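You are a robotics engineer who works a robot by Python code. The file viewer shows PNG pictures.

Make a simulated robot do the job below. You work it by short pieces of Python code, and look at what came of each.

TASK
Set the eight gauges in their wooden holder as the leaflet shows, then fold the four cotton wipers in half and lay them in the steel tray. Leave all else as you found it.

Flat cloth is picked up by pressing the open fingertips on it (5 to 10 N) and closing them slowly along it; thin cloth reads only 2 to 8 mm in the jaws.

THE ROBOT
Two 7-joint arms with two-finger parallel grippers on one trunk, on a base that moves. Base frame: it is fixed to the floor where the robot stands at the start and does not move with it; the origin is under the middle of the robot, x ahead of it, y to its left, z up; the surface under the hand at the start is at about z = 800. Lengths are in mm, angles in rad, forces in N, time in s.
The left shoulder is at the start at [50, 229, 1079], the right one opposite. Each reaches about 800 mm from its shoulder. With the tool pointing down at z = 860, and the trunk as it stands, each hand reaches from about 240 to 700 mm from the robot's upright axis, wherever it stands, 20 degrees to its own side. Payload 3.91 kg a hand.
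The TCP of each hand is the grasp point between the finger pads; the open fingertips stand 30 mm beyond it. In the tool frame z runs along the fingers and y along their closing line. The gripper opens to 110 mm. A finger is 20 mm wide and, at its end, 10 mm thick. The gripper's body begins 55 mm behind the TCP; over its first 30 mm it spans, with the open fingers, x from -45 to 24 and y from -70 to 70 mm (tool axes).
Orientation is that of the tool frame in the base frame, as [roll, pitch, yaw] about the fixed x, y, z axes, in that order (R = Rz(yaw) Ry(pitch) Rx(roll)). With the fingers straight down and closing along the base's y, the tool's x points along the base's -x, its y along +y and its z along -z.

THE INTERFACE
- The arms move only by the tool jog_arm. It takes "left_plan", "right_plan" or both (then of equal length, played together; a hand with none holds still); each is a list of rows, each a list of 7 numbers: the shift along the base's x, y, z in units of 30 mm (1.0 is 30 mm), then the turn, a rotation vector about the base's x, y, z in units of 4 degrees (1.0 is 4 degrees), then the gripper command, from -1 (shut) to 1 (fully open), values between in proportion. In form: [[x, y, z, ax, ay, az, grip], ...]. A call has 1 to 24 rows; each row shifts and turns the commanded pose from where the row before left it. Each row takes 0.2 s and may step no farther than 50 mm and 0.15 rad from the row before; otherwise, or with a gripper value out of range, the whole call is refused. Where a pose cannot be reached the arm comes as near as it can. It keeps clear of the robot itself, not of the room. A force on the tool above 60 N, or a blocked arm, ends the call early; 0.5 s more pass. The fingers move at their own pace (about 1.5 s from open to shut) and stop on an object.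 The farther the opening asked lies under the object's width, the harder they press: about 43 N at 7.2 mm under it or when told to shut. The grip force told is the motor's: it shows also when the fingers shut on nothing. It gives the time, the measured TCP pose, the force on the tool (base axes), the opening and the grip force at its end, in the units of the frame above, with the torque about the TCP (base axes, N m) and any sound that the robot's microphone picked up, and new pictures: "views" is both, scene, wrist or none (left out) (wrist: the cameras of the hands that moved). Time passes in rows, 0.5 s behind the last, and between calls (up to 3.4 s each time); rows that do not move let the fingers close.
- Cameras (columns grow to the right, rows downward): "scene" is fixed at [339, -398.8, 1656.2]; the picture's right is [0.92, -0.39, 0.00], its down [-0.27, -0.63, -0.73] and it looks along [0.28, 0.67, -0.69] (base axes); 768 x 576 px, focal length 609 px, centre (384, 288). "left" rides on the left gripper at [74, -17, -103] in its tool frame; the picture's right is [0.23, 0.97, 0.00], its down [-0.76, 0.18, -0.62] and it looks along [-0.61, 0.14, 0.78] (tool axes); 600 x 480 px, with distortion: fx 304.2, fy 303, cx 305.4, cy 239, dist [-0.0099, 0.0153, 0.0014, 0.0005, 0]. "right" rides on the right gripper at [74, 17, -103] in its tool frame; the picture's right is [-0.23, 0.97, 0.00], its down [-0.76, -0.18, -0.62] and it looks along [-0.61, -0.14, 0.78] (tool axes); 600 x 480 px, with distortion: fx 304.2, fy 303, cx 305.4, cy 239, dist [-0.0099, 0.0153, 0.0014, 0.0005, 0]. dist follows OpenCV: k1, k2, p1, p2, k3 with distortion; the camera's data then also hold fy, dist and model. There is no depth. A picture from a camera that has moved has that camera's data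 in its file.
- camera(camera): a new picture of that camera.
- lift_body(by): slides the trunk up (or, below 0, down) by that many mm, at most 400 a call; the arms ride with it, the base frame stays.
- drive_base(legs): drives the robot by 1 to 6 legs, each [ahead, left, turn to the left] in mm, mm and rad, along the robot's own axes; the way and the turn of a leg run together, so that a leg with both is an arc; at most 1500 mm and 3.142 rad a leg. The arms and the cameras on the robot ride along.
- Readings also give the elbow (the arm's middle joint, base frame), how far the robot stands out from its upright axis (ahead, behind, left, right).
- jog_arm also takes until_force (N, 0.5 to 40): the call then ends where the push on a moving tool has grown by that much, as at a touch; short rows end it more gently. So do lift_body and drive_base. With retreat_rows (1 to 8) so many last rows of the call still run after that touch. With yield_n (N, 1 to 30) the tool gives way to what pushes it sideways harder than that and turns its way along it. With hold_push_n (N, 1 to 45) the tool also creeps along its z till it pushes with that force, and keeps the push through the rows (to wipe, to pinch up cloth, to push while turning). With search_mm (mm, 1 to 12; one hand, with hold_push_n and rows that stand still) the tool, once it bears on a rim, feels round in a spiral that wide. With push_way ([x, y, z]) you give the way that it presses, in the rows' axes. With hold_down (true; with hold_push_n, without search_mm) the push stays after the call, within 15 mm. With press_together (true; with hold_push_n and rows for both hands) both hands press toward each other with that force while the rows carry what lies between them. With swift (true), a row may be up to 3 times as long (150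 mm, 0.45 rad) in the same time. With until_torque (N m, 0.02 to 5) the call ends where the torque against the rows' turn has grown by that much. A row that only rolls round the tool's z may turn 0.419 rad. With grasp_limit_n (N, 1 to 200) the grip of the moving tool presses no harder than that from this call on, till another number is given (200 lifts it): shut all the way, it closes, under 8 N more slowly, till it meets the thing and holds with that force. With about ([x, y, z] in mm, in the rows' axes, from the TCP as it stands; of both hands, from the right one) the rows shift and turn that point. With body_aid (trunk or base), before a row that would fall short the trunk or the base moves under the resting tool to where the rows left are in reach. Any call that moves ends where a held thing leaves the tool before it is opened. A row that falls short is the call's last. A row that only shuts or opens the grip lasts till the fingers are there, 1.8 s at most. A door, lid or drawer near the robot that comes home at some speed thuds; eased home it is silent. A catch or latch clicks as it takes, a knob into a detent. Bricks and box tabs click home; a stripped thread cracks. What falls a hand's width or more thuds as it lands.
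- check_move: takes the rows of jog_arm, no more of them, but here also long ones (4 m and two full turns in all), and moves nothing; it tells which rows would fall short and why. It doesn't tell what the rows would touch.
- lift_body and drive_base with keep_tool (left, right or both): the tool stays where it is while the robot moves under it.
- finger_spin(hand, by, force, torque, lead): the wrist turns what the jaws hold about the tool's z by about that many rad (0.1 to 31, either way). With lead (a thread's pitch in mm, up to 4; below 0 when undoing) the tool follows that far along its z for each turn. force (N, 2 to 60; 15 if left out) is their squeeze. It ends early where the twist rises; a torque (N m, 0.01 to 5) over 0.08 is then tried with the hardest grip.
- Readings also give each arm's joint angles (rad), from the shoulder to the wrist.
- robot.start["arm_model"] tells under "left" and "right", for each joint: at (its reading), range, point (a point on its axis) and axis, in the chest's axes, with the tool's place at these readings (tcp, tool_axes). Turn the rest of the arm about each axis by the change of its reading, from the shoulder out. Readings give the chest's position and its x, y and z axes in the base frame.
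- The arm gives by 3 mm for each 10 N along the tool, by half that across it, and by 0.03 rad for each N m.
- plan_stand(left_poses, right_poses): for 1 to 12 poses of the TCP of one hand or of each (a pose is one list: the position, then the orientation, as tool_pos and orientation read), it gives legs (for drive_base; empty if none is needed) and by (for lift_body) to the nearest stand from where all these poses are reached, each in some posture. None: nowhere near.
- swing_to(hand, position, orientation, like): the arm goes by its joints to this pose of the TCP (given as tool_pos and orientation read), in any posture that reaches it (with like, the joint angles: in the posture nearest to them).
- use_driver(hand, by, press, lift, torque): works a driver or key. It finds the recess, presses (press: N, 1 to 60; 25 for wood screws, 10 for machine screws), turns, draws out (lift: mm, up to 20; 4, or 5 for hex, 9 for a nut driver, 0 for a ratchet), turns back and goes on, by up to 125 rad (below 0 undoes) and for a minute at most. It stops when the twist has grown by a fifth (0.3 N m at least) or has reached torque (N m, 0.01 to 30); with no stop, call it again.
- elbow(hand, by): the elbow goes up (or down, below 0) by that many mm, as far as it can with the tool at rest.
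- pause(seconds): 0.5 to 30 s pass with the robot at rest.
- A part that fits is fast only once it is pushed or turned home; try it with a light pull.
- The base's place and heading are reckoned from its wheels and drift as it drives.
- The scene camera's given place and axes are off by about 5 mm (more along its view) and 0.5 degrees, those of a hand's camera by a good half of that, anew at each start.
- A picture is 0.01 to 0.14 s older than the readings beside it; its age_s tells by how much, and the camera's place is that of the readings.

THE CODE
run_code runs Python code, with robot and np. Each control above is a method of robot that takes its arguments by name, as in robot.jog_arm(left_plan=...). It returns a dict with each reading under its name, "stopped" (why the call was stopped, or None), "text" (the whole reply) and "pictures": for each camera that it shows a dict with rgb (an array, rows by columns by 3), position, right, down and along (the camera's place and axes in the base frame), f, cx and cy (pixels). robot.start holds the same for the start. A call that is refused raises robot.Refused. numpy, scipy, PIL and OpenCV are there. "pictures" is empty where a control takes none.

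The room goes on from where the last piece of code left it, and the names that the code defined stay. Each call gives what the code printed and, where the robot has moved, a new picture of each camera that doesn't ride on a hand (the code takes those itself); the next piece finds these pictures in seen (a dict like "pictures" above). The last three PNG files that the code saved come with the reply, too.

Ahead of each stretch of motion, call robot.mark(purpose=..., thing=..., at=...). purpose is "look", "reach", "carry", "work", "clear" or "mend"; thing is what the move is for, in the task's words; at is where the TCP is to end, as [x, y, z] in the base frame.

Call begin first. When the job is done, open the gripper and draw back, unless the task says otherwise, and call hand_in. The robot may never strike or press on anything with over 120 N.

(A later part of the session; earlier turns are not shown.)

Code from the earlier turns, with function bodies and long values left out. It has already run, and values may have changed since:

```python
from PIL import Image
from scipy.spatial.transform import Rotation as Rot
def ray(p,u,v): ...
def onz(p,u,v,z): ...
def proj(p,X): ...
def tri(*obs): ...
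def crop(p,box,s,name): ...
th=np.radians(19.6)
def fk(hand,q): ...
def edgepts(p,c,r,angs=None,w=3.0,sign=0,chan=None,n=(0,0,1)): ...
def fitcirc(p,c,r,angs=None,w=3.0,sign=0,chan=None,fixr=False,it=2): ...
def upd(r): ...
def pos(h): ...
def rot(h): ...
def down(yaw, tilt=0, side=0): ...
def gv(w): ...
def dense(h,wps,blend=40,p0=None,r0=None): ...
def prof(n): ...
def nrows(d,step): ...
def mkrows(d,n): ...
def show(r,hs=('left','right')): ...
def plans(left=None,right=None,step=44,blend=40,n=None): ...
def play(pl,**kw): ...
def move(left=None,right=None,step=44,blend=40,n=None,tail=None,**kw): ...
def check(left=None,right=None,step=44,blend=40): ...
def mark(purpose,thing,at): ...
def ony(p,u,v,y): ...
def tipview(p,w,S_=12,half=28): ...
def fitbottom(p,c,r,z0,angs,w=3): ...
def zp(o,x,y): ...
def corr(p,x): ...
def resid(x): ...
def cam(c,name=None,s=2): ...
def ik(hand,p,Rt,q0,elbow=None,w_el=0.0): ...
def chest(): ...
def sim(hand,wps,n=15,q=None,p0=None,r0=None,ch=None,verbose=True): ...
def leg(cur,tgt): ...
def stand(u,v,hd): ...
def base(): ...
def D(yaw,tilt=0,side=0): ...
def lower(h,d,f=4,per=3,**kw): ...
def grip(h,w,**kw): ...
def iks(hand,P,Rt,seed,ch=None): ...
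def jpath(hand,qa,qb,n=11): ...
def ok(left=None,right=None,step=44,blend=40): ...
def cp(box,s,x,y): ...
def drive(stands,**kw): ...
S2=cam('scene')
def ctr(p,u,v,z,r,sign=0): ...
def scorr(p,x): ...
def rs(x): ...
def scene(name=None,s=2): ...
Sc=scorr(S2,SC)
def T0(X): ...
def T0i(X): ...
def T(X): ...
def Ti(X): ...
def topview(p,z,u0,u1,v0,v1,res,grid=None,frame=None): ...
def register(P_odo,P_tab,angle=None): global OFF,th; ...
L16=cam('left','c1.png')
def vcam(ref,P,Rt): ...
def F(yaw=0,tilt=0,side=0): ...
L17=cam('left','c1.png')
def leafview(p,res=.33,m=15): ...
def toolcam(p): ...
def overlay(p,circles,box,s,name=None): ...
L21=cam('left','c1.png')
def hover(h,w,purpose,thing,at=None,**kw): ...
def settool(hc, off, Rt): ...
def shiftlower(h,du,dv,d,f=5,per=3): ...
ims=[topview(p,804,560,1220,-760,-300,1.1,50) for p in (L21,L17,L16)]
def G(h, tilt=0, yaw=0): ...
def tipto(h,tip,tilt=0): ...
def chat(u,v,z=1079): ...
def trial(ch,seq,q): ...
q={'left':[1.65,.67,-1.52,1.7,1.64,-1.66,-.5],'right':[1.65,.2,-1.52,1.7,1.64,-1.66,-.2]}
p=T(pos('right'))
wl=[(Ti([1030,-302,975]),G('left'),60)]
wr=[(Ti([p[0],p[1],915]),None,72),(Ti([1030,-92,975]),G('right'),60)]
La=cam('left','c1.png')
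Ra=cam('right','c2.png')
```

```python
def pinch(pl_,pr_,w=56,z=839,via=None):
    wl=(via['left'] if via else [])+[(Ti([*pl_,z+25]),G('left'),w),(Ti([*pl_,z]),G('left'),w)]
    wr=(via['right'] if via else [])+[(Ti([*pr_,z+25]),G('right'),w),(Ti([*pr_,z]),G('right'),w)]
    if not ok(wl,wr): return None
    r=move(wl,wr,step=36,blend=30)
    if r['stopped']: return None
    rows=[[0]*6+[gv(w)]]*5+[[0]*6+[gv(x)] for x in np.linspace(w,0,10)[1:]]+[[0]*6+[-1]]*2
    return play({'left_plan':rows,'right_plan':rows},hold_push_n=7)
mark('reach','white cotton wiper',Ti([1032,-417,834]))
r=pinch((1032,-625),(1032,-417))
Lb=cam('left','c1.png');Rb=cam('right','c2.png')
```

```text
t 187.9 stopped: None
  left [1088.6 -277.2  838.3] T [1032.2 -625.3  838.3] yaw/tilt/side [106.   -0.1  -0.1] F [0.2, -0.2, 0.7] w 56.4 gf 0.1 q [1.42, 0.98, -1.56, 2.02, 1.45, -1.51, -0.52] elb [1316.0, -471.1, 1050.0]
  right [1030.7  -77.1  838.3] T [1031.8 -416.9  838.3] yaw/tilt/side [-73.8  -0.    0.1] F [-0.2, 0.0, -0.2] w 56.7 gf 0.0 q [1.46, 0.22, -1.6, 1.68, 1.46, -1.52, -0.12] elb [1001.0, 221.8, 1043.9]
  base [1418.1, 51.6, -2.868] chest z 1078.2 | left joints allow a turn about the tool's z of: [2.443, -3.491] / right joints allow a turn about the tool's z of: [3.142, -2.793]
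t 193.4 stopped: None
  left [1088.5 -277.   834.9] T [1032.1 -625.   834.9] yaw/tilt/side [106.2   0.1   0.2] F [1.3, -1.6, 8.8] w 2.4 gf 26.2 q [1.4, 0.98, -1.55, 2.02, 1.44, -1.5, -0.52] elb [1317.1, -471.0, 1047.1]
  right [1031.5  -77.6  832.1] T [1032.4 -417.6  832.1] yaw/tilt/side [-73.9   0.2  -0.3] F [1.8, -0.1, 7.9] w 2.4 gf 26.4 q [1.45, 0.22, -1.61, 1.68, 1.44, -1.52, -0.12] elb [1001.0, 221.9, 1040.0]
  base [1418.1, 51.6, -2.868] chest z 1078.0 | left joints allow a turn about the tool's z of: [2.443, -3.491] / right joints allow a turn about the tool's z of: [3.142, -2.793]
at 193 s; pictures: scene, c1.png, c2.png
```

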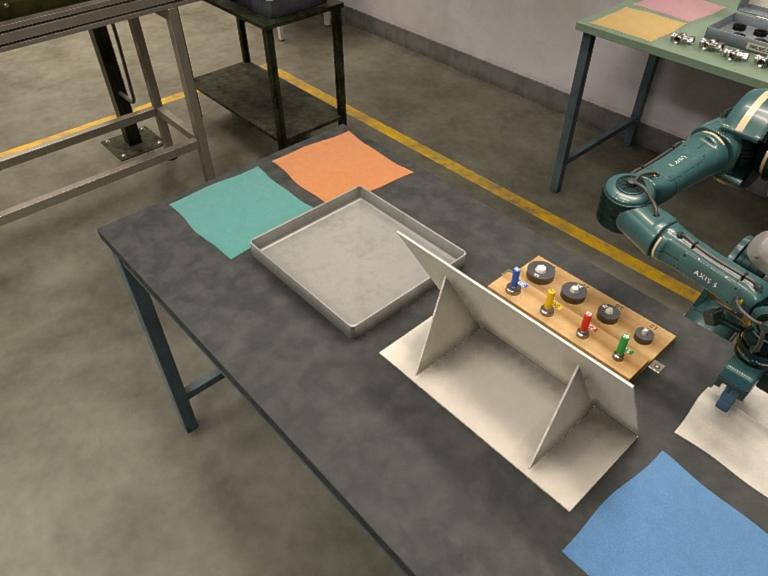

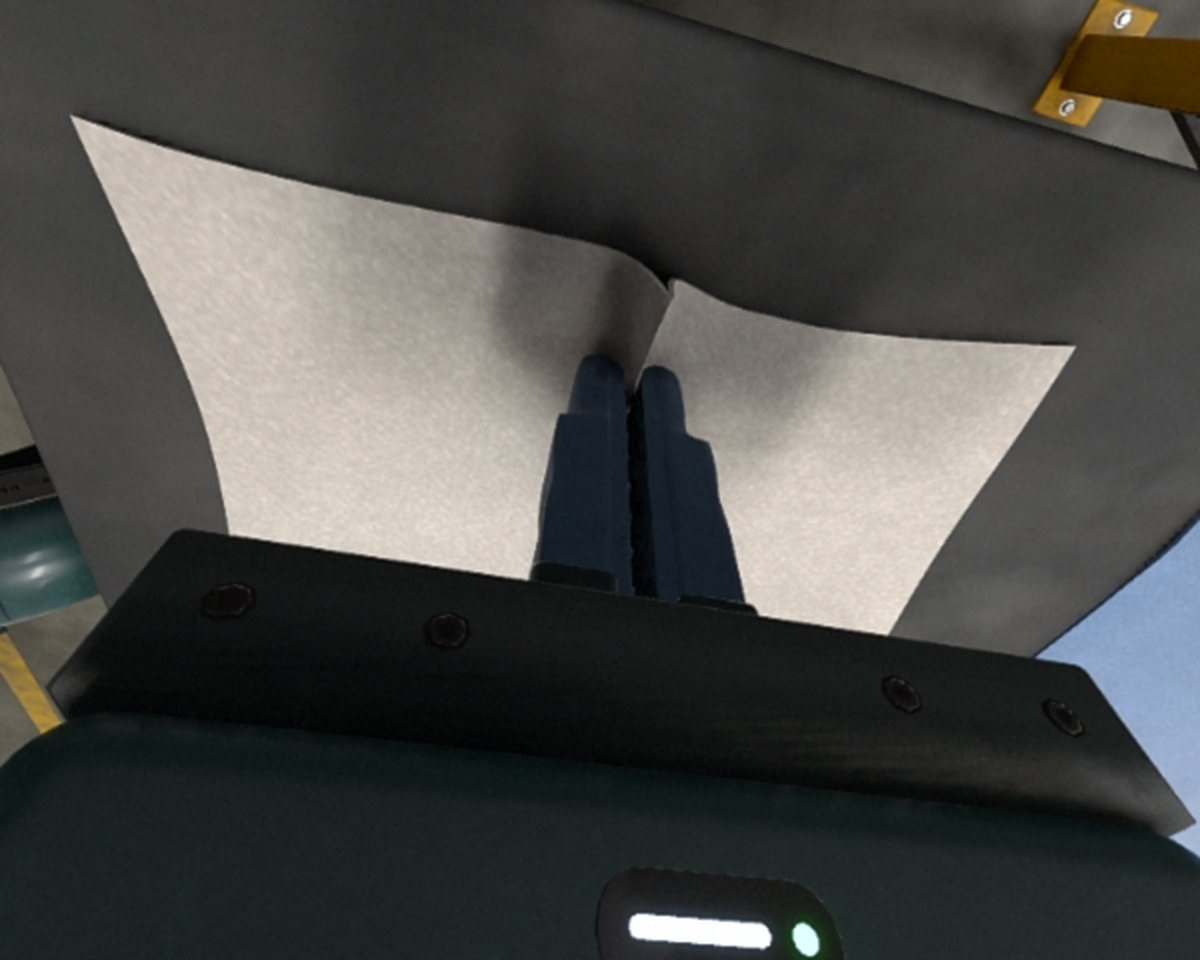

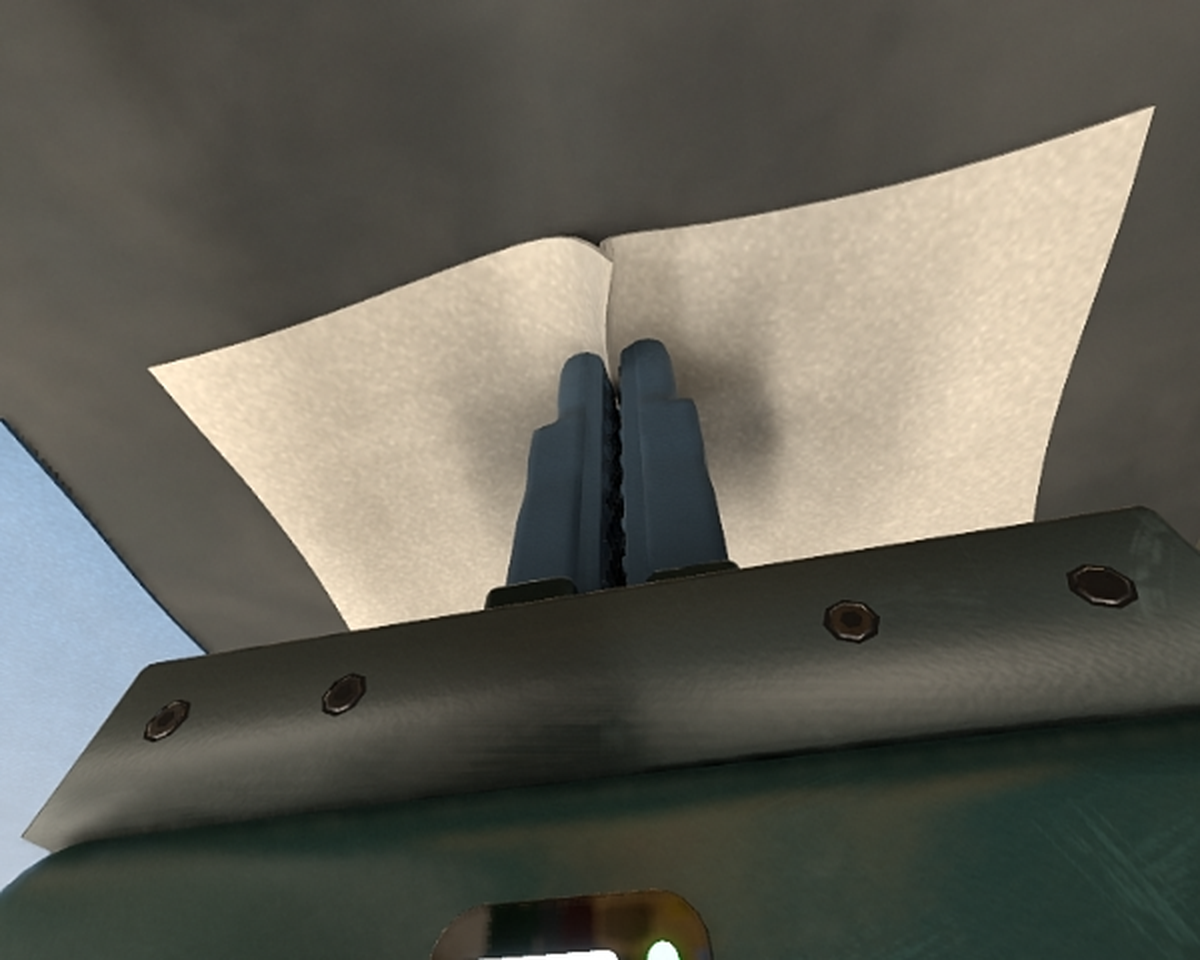

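```python
print([T(onz(Lb,*q,804)) for q in((35.5,57.5),(537.5,173))],[T(onz(Rb,*q,803)) for q in((74,184),(577,53))])
def both(dl,**kw):
    # dl: list of (du,dv,dz) offsets from where the hands stand
    W={h:[(Ti(T(pos(h))+np.array(d,float)),G(h)) for d in dl] for h in('left','right')}
    if ok(W['left'],W['right']): return move(W['left'],W['right'],**kw)
mark('work','white cotton wiper',pos('right')+[0,0,195])
r=both([(0,0,195)],step=24)
Lc_=cam('left','c1.png');Rc_=cam('right','c2.png')
```

```text
[array([1146.2, -658.8,  804. ]), array([ 931.7, -661.3,  804. ])] [array([ 926.6, -387.7,  803. ]), array([1136.7, -383.5,  803. ])]
t 195.9 stopped: None
  left [1088.3 -276.3 1026.1] T [1032.1 -624.3 1026.1] yaw/tilt/side [106.   -0.1  -0.3] F [0.5, -0.3, 0.5] w 2.4 gf 26.6 q [1.82, 0.93, -1.42, 1.93, 1.84, -1.85, -0.52] elb [1306.0, -463.9, 1130.1]
  right [1031.3  -77.2 1023.1] T [1032.3 -417.2 1023.1] yaw/tilt/side [-73.8  -0.3  -0.1] F [0.0, -0.2, -0.1] w 2.4 gf 26.4 q [1.8, 0.19, -1.41, 1.6, 1.8, -1.77, -0.14] elb [1009.0, 214.9, 1152.0]
  base [1418.1, 51.6, -2.868] chest z 1078.5 | left joints allow a turn about the tool's z of: [2.443, -3.491] / right joints allow a turn about the tool's z of: [3.665, -2.793]
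at 196 s; pictures: scene, c1.png, c2.png
```

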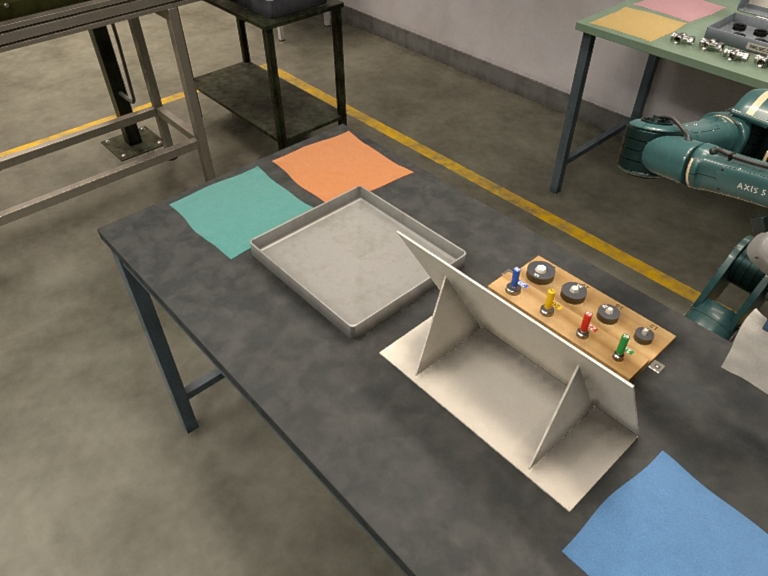

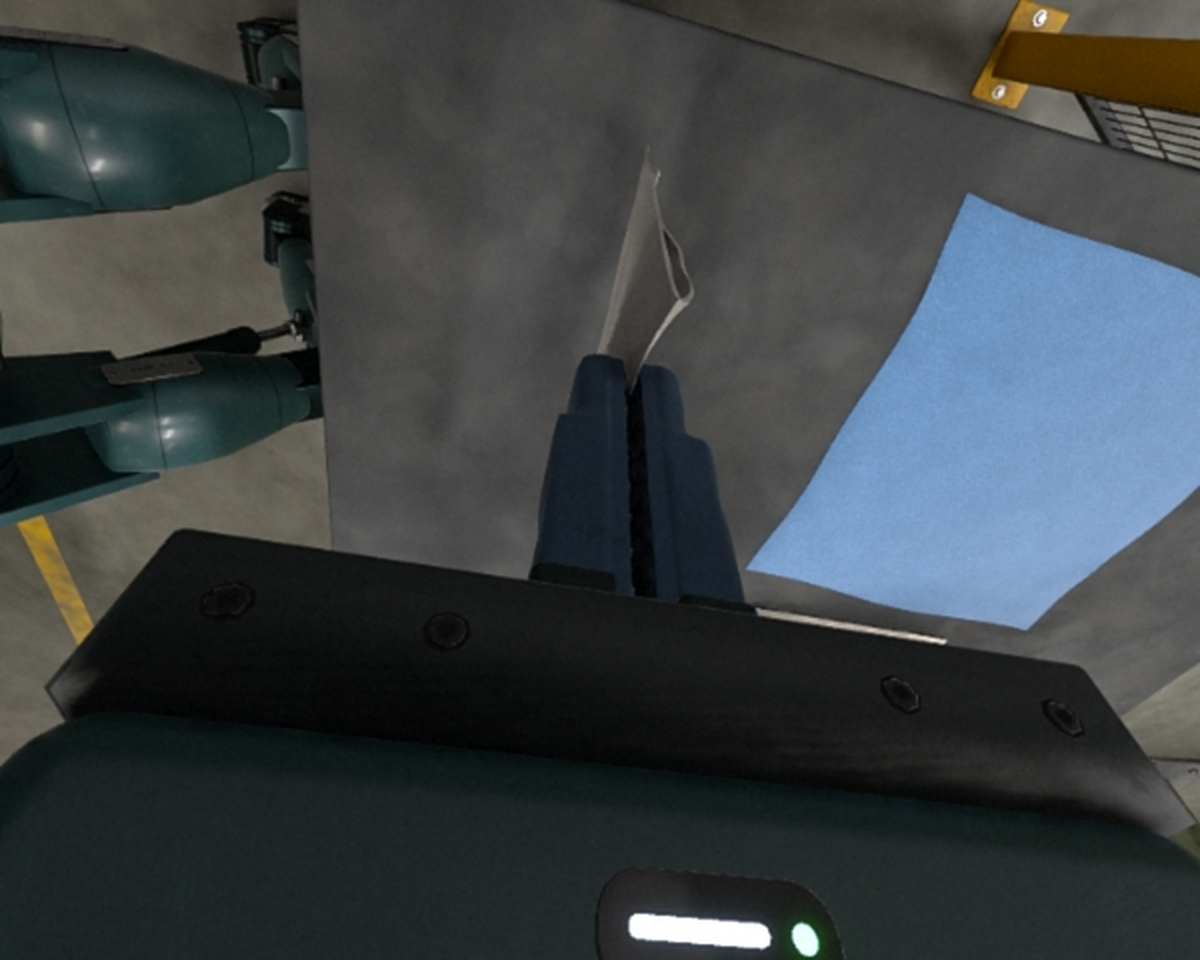

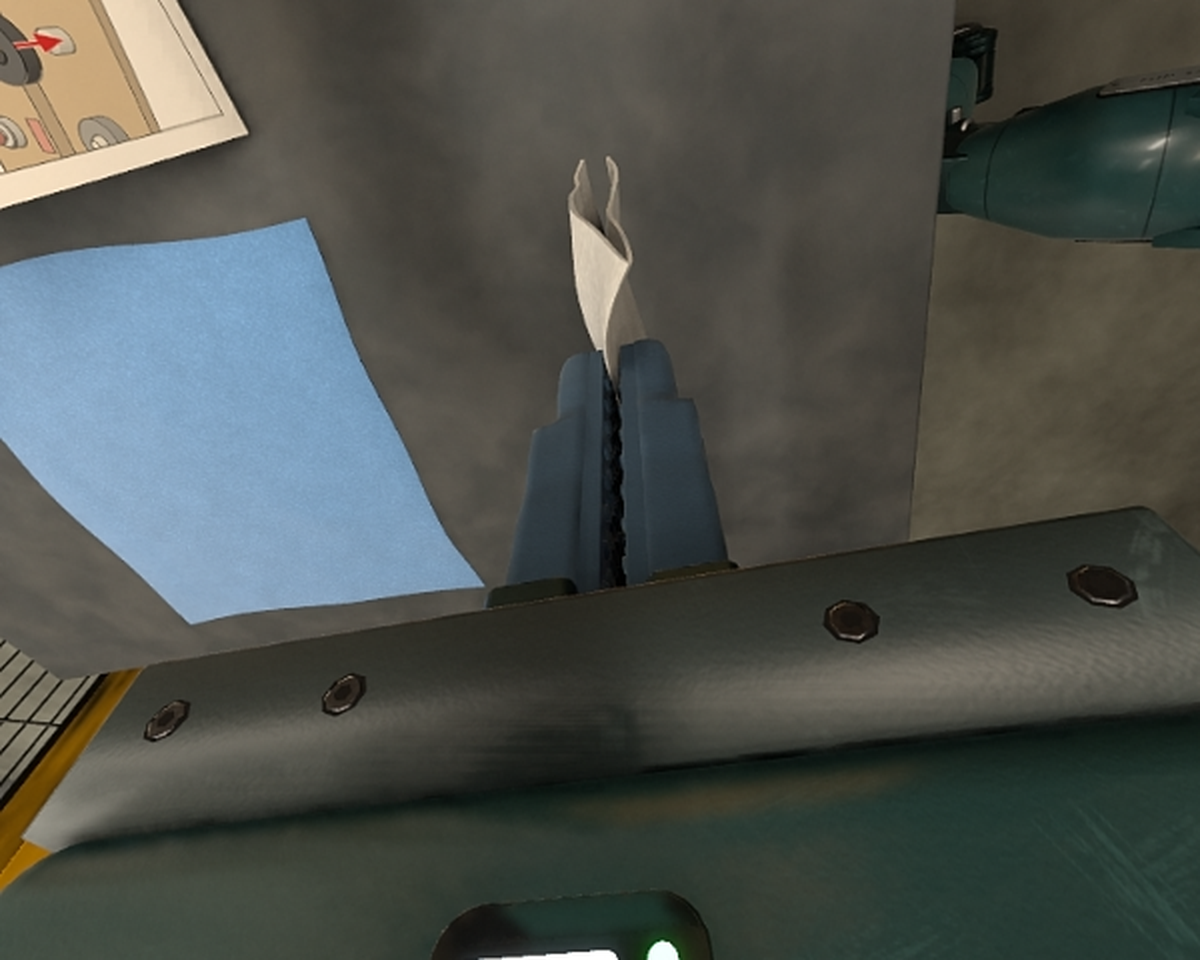

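```python
mark('carry','white cotton wiper',Ti([997,400,1023]))
r=drive([(1445,270,-180),(1408,410,-180)])
Ld=cam('left','c1.png');Rd=cam('right','c2.png')
Image.fromarray(np.hstack([topview(p,843,560,1220,20,560,.9,50) for p in (Ld,Rd)])).save('c3.png')
```

```text
[[-3.24, -670.27, 0.01], [37.0, -140.0, 0.0]]
t 204.4 stopped: None
  left [ 830.1  501.6 1026.1] T [ 998.8  194.7 1026.1] yaw/tilt/side [106.1  -0.1  -0.2] F [0.5, -0.3, 0.4] w 2.4 gf 26.1 q [1.82, 0.93, -1.42, 1.93, 1.84, -1.85, -0.52] elb [1049.0, 314.9, 1129.9]
  right [ 773.3  701.5 1023.4] T [ 999.5  402.5 1023.4] yaw/tilt/side [-73.8  -0.3  -0.1] F [-0.1, -0.6, 0.0] w 2.4 gf 25.9 q [1.8, 0.19, -1.41, 1.6, 1.8, -1.77, -0.14] elb [750.1, 994.0, 1151.9]
  base [1158.2, 828.7, -2.868] chest z 1078.2 | 
base T [1404.5  418.4] -180.35927833946522 [460.0, 300.0, 530.0, 330.0]
at 205 s; pictures: scene, c1.png, c2.png, c3.png
```

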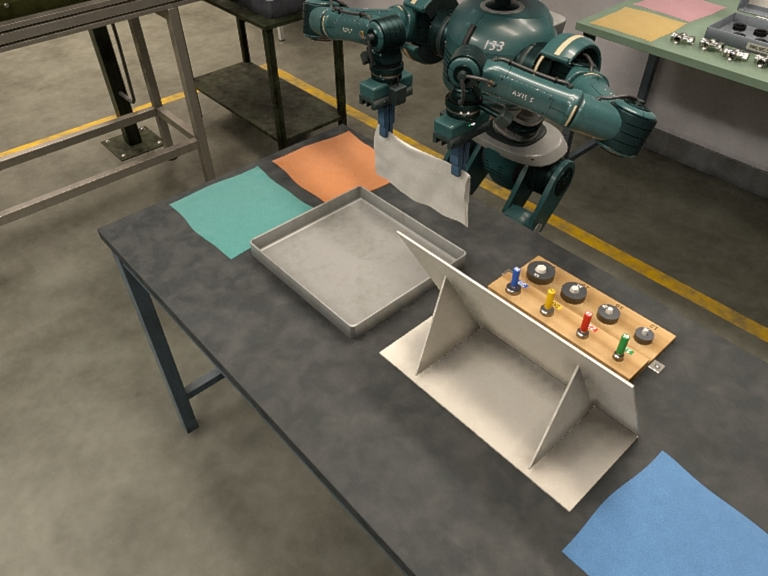

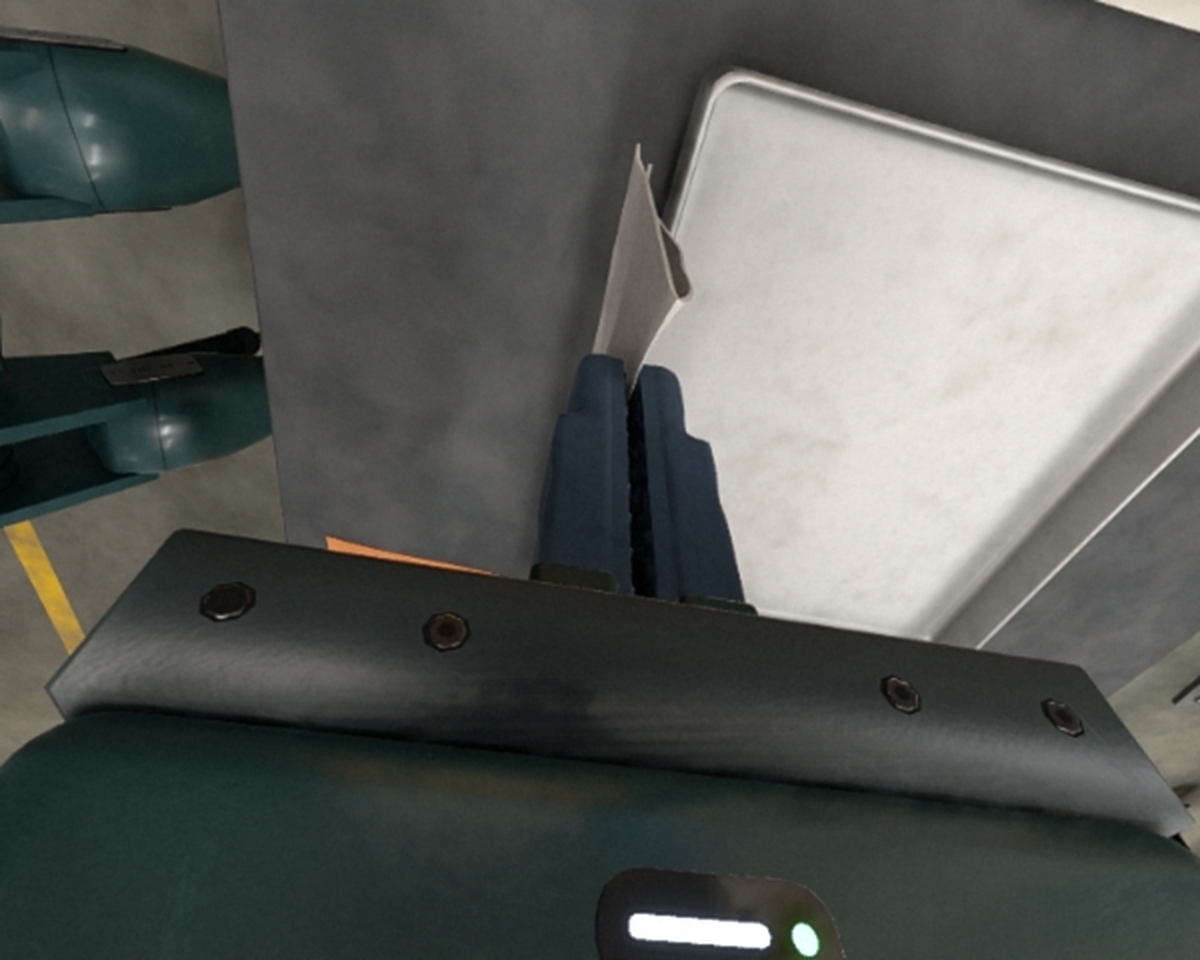

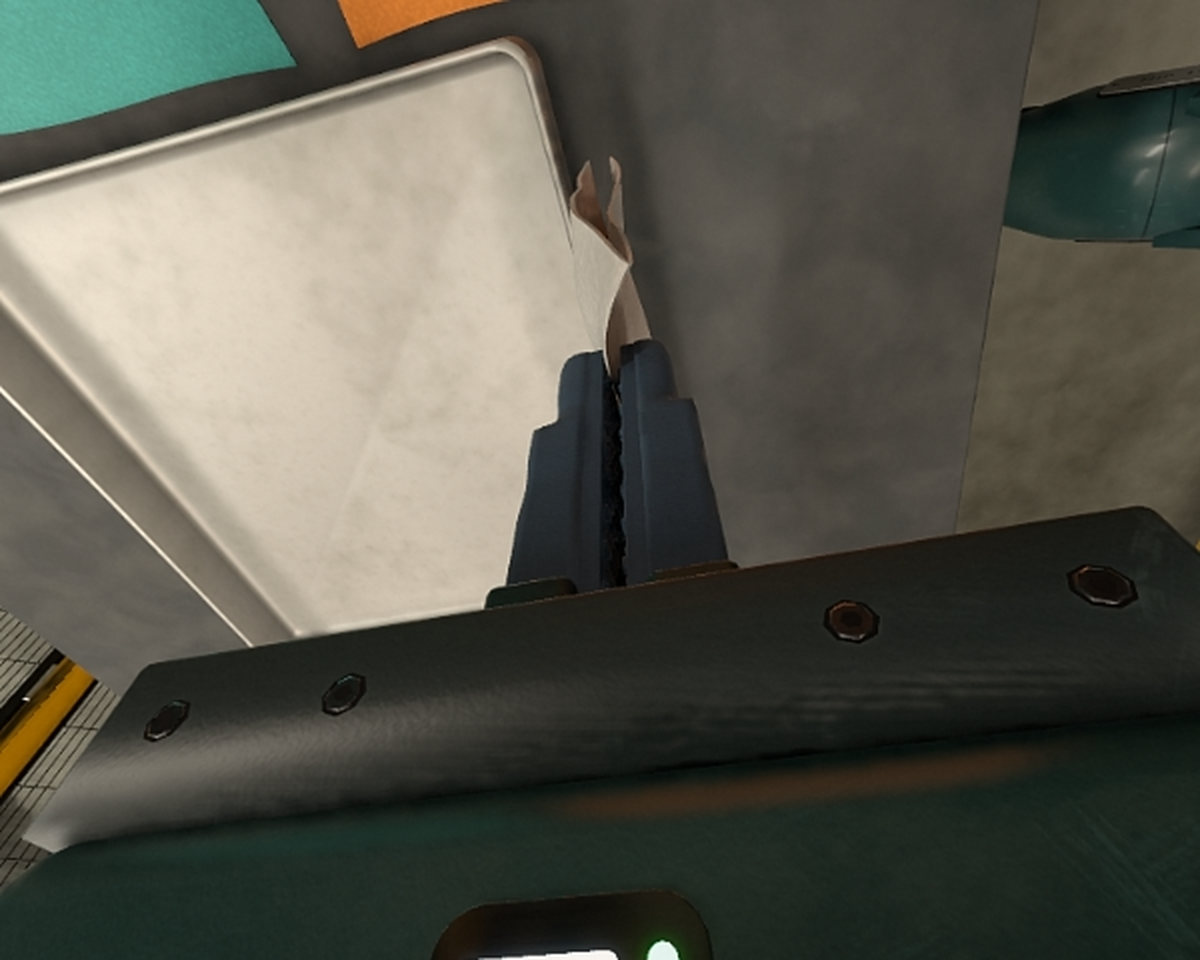

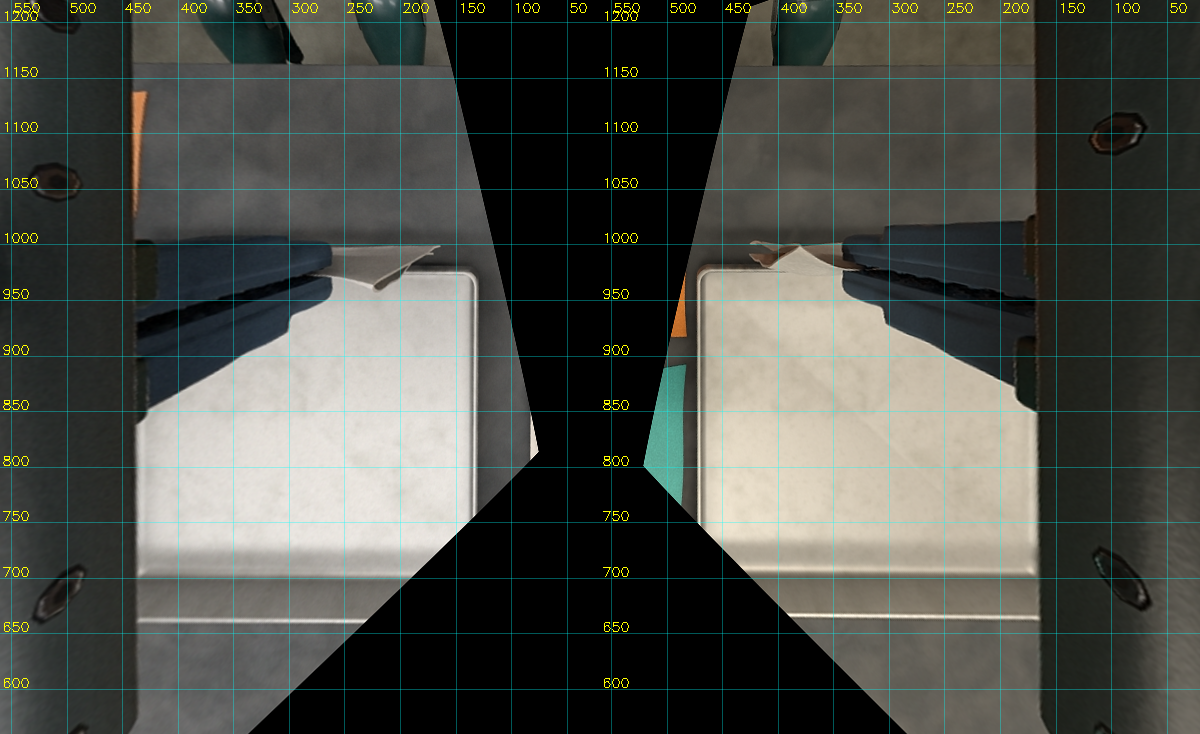

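```python
DZ={'left':2.0,'right':0.0}
def tips(seq,vl,vr,w=None):
    return {h:[(*tipto(h,[u+(3 if h=='right' else 0)*0,v_,z+DZ[h]],t),(ww if ww is not None else None)) for (u,z,t,ww) in seq] for h,v_ in(('left',vl),('right',vr))}
def run(W,**kw):
    if ok(W['left'],W['right']): return move(W['left'],W['right'],**kw)
    print('NOT RUN')
sp=T(pos('right'))[1]-T(pos('left'))[1];print(sp)
vl=305-sp/2;vr=305+sp/2
W=tips([(800,975,30,None),(692,948,42,None)],vl,vr)
mark('carry','white cotton wiper',W['right'][-1][0])
r=run(W,step=34,blend=60)
Le=cam('left','c1.png');Re=cam('right','c2.png');Se=scene();crop(Se,(230,120,500,350),4.5,'c3.png')
```

```text
207.81207066352556
t 207.6 stopped: None
  left [552.4 430.1 972.7] T [712.2 202.6 972.7] yaw/tilt/side [105.8   0.1  42.1] F [0.1, 1.6, 0.0] w 2.4 gf 26.5 q [1.62, 0.61, -1.54, 1.27, 1.1, -1.08, -0.8] elb [959.0, 370.0, 1091.9]
  right [495.1 629.3 970.4] T [712.1 409.9 970.4] yaw/tilt/side [-73.7   0.1 -41.9] F [0.1, -1.4, -0.7] w 2.4 gf 26.5 q [1.68, -0.02, -1.66, 0.86, 1.11, -1.12, -0.57] elb [758.1, 929.9, 1109.1]
  base [1158.0, 829.0, -2.868] chest z 1078.6 | left joints allow a turn about the tool's z of: [2.269, -4.887] / right joints allow a turn about the tool's z of: [4.189, -2.443]
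at 208 s; pictures: scene, c1.png, c2.png, c3.png
```

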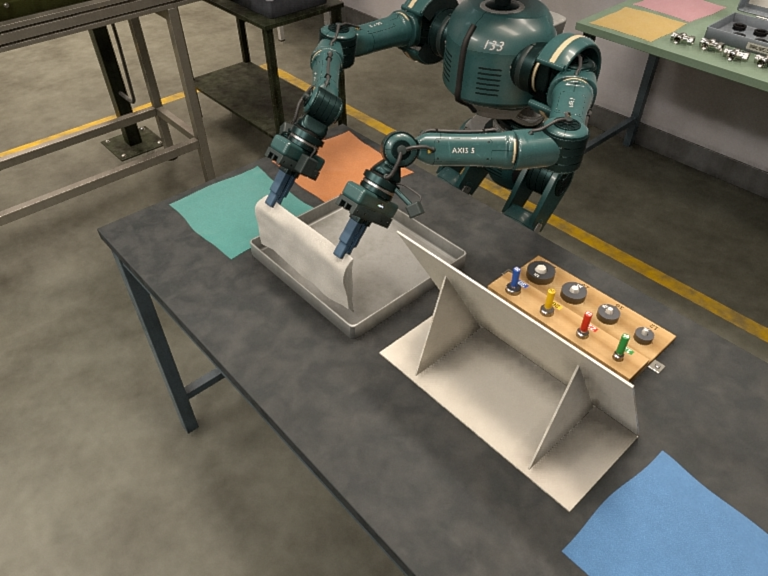

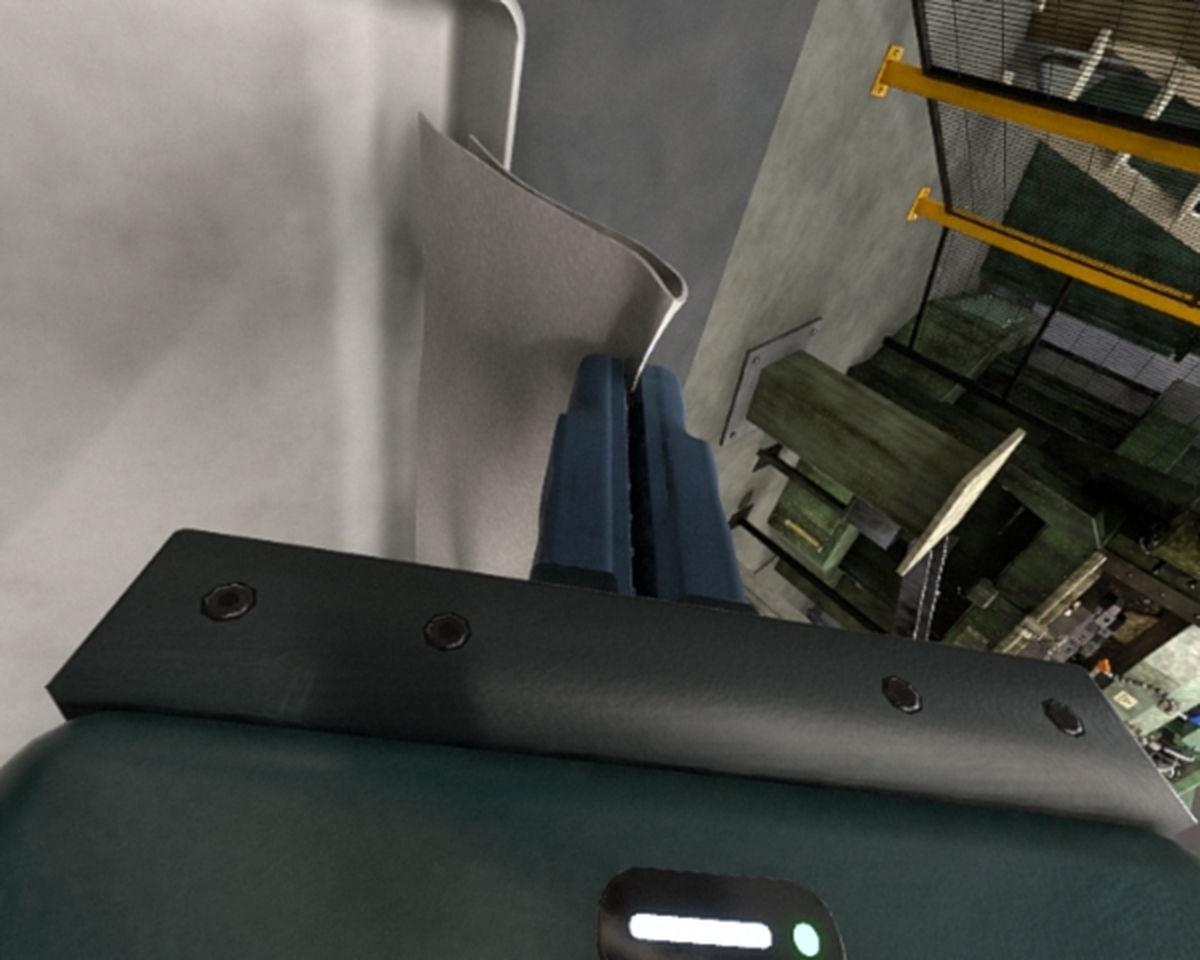

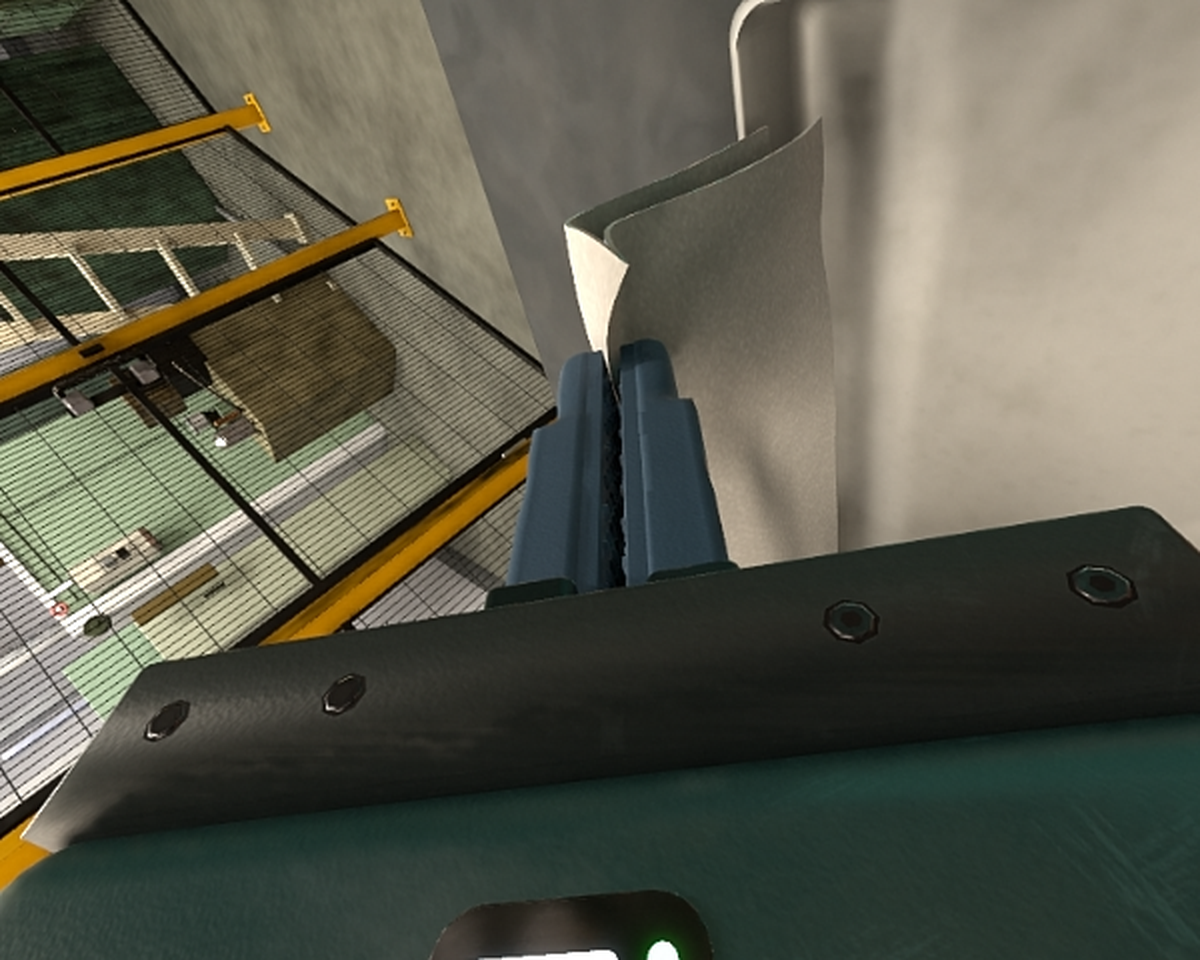

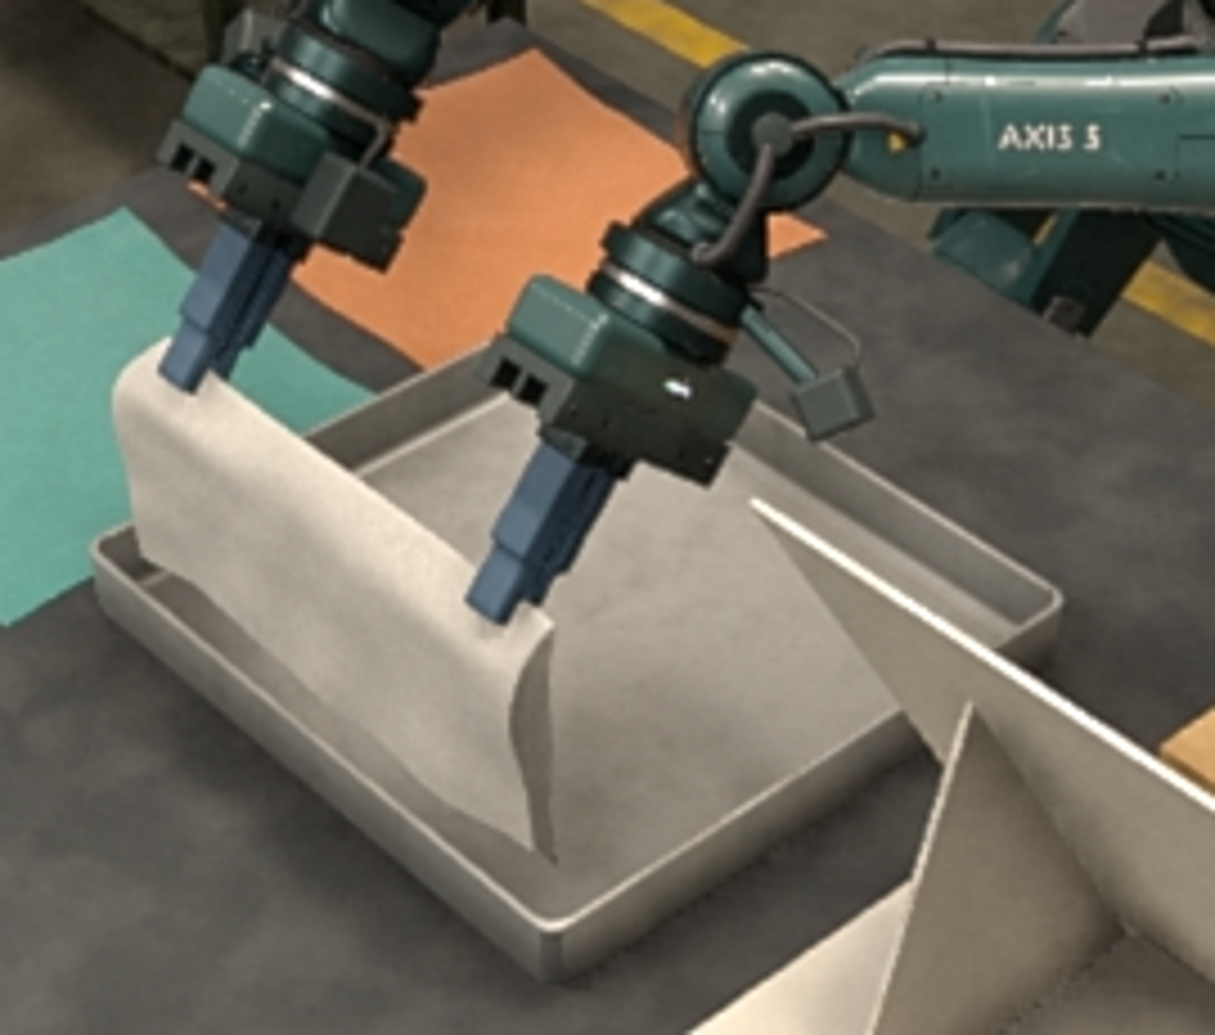

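```python
def onv(p,u,v,vv):
    o,d=ray(p,u,v);o_=T(o);d_=T(o+d)-o_;return o_+d_*(vv-o_[1])/d_[1]
print(onv(Le,209.5,56,167),onv(Le,235,68,167),onv(Re,411,58.5,443),onv(Re,383.5,63,443))
print('scene',T0(onz(Se,*cp((230,120),4.5,557,862),825)),T0(onz(Se,*cp((230,120),4.5,533,852),835)))
W=tips([(694,925,40,None),(712,897,38,None),(770,842,30,None),(808,816,25,None)],vl,vr)
mark('work','white cotton wiper',W['right'][-1][0])
r=run(W,step=18,blend=20)
Lf=cam('left','c1.png');Rf=cam('right','c2.png');Se=scene();crop(Se,(230,150,500,350),4.5,'c3.png')
```

```text
[693.5 167.  848.6] [690.1 167.  870.9] [698.4 443.  858.6] [684.1 443.  862.8]
scene [698.3 163.9 825. ] [688.5 167.4 835. ]
t 211.3 stopped: None
  left [657.5 458.5 844.7] T [821.  200.9 844.7] yaw/tilt/side [106.   -0.3  24.9] F [-0.5, 2.0, 0.5] w 2.4 gf 26.2 q [1.45, 0.76, -1.59, 1.59, 1.13, -1.2, -0.65] elb [997.8, 340.1, 1049.0]
  right [599.4 657.8 843.5] T [820.3 408.5 843.5] yaw/tilt/side [-74.4  -0.1 -25.2] F [0.2, -2.0, -0.2] w 2.4 gf 26.5 q [1.52, 0.12, -1.7, 1.24, 1.15, -1.26, -0.34] elb [745.9, 969.0, 1060.0]
  base [1158.0, 829.0, -2.868] chest z 1078.4 | left joints allow a turn about the tool's z of: [2.443, -4.887] / right joints allow a turn about the tool's z of: [4.014, -2.618]
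at 211 s; pictures: scene, c1.png, c2.png, c3.png
```

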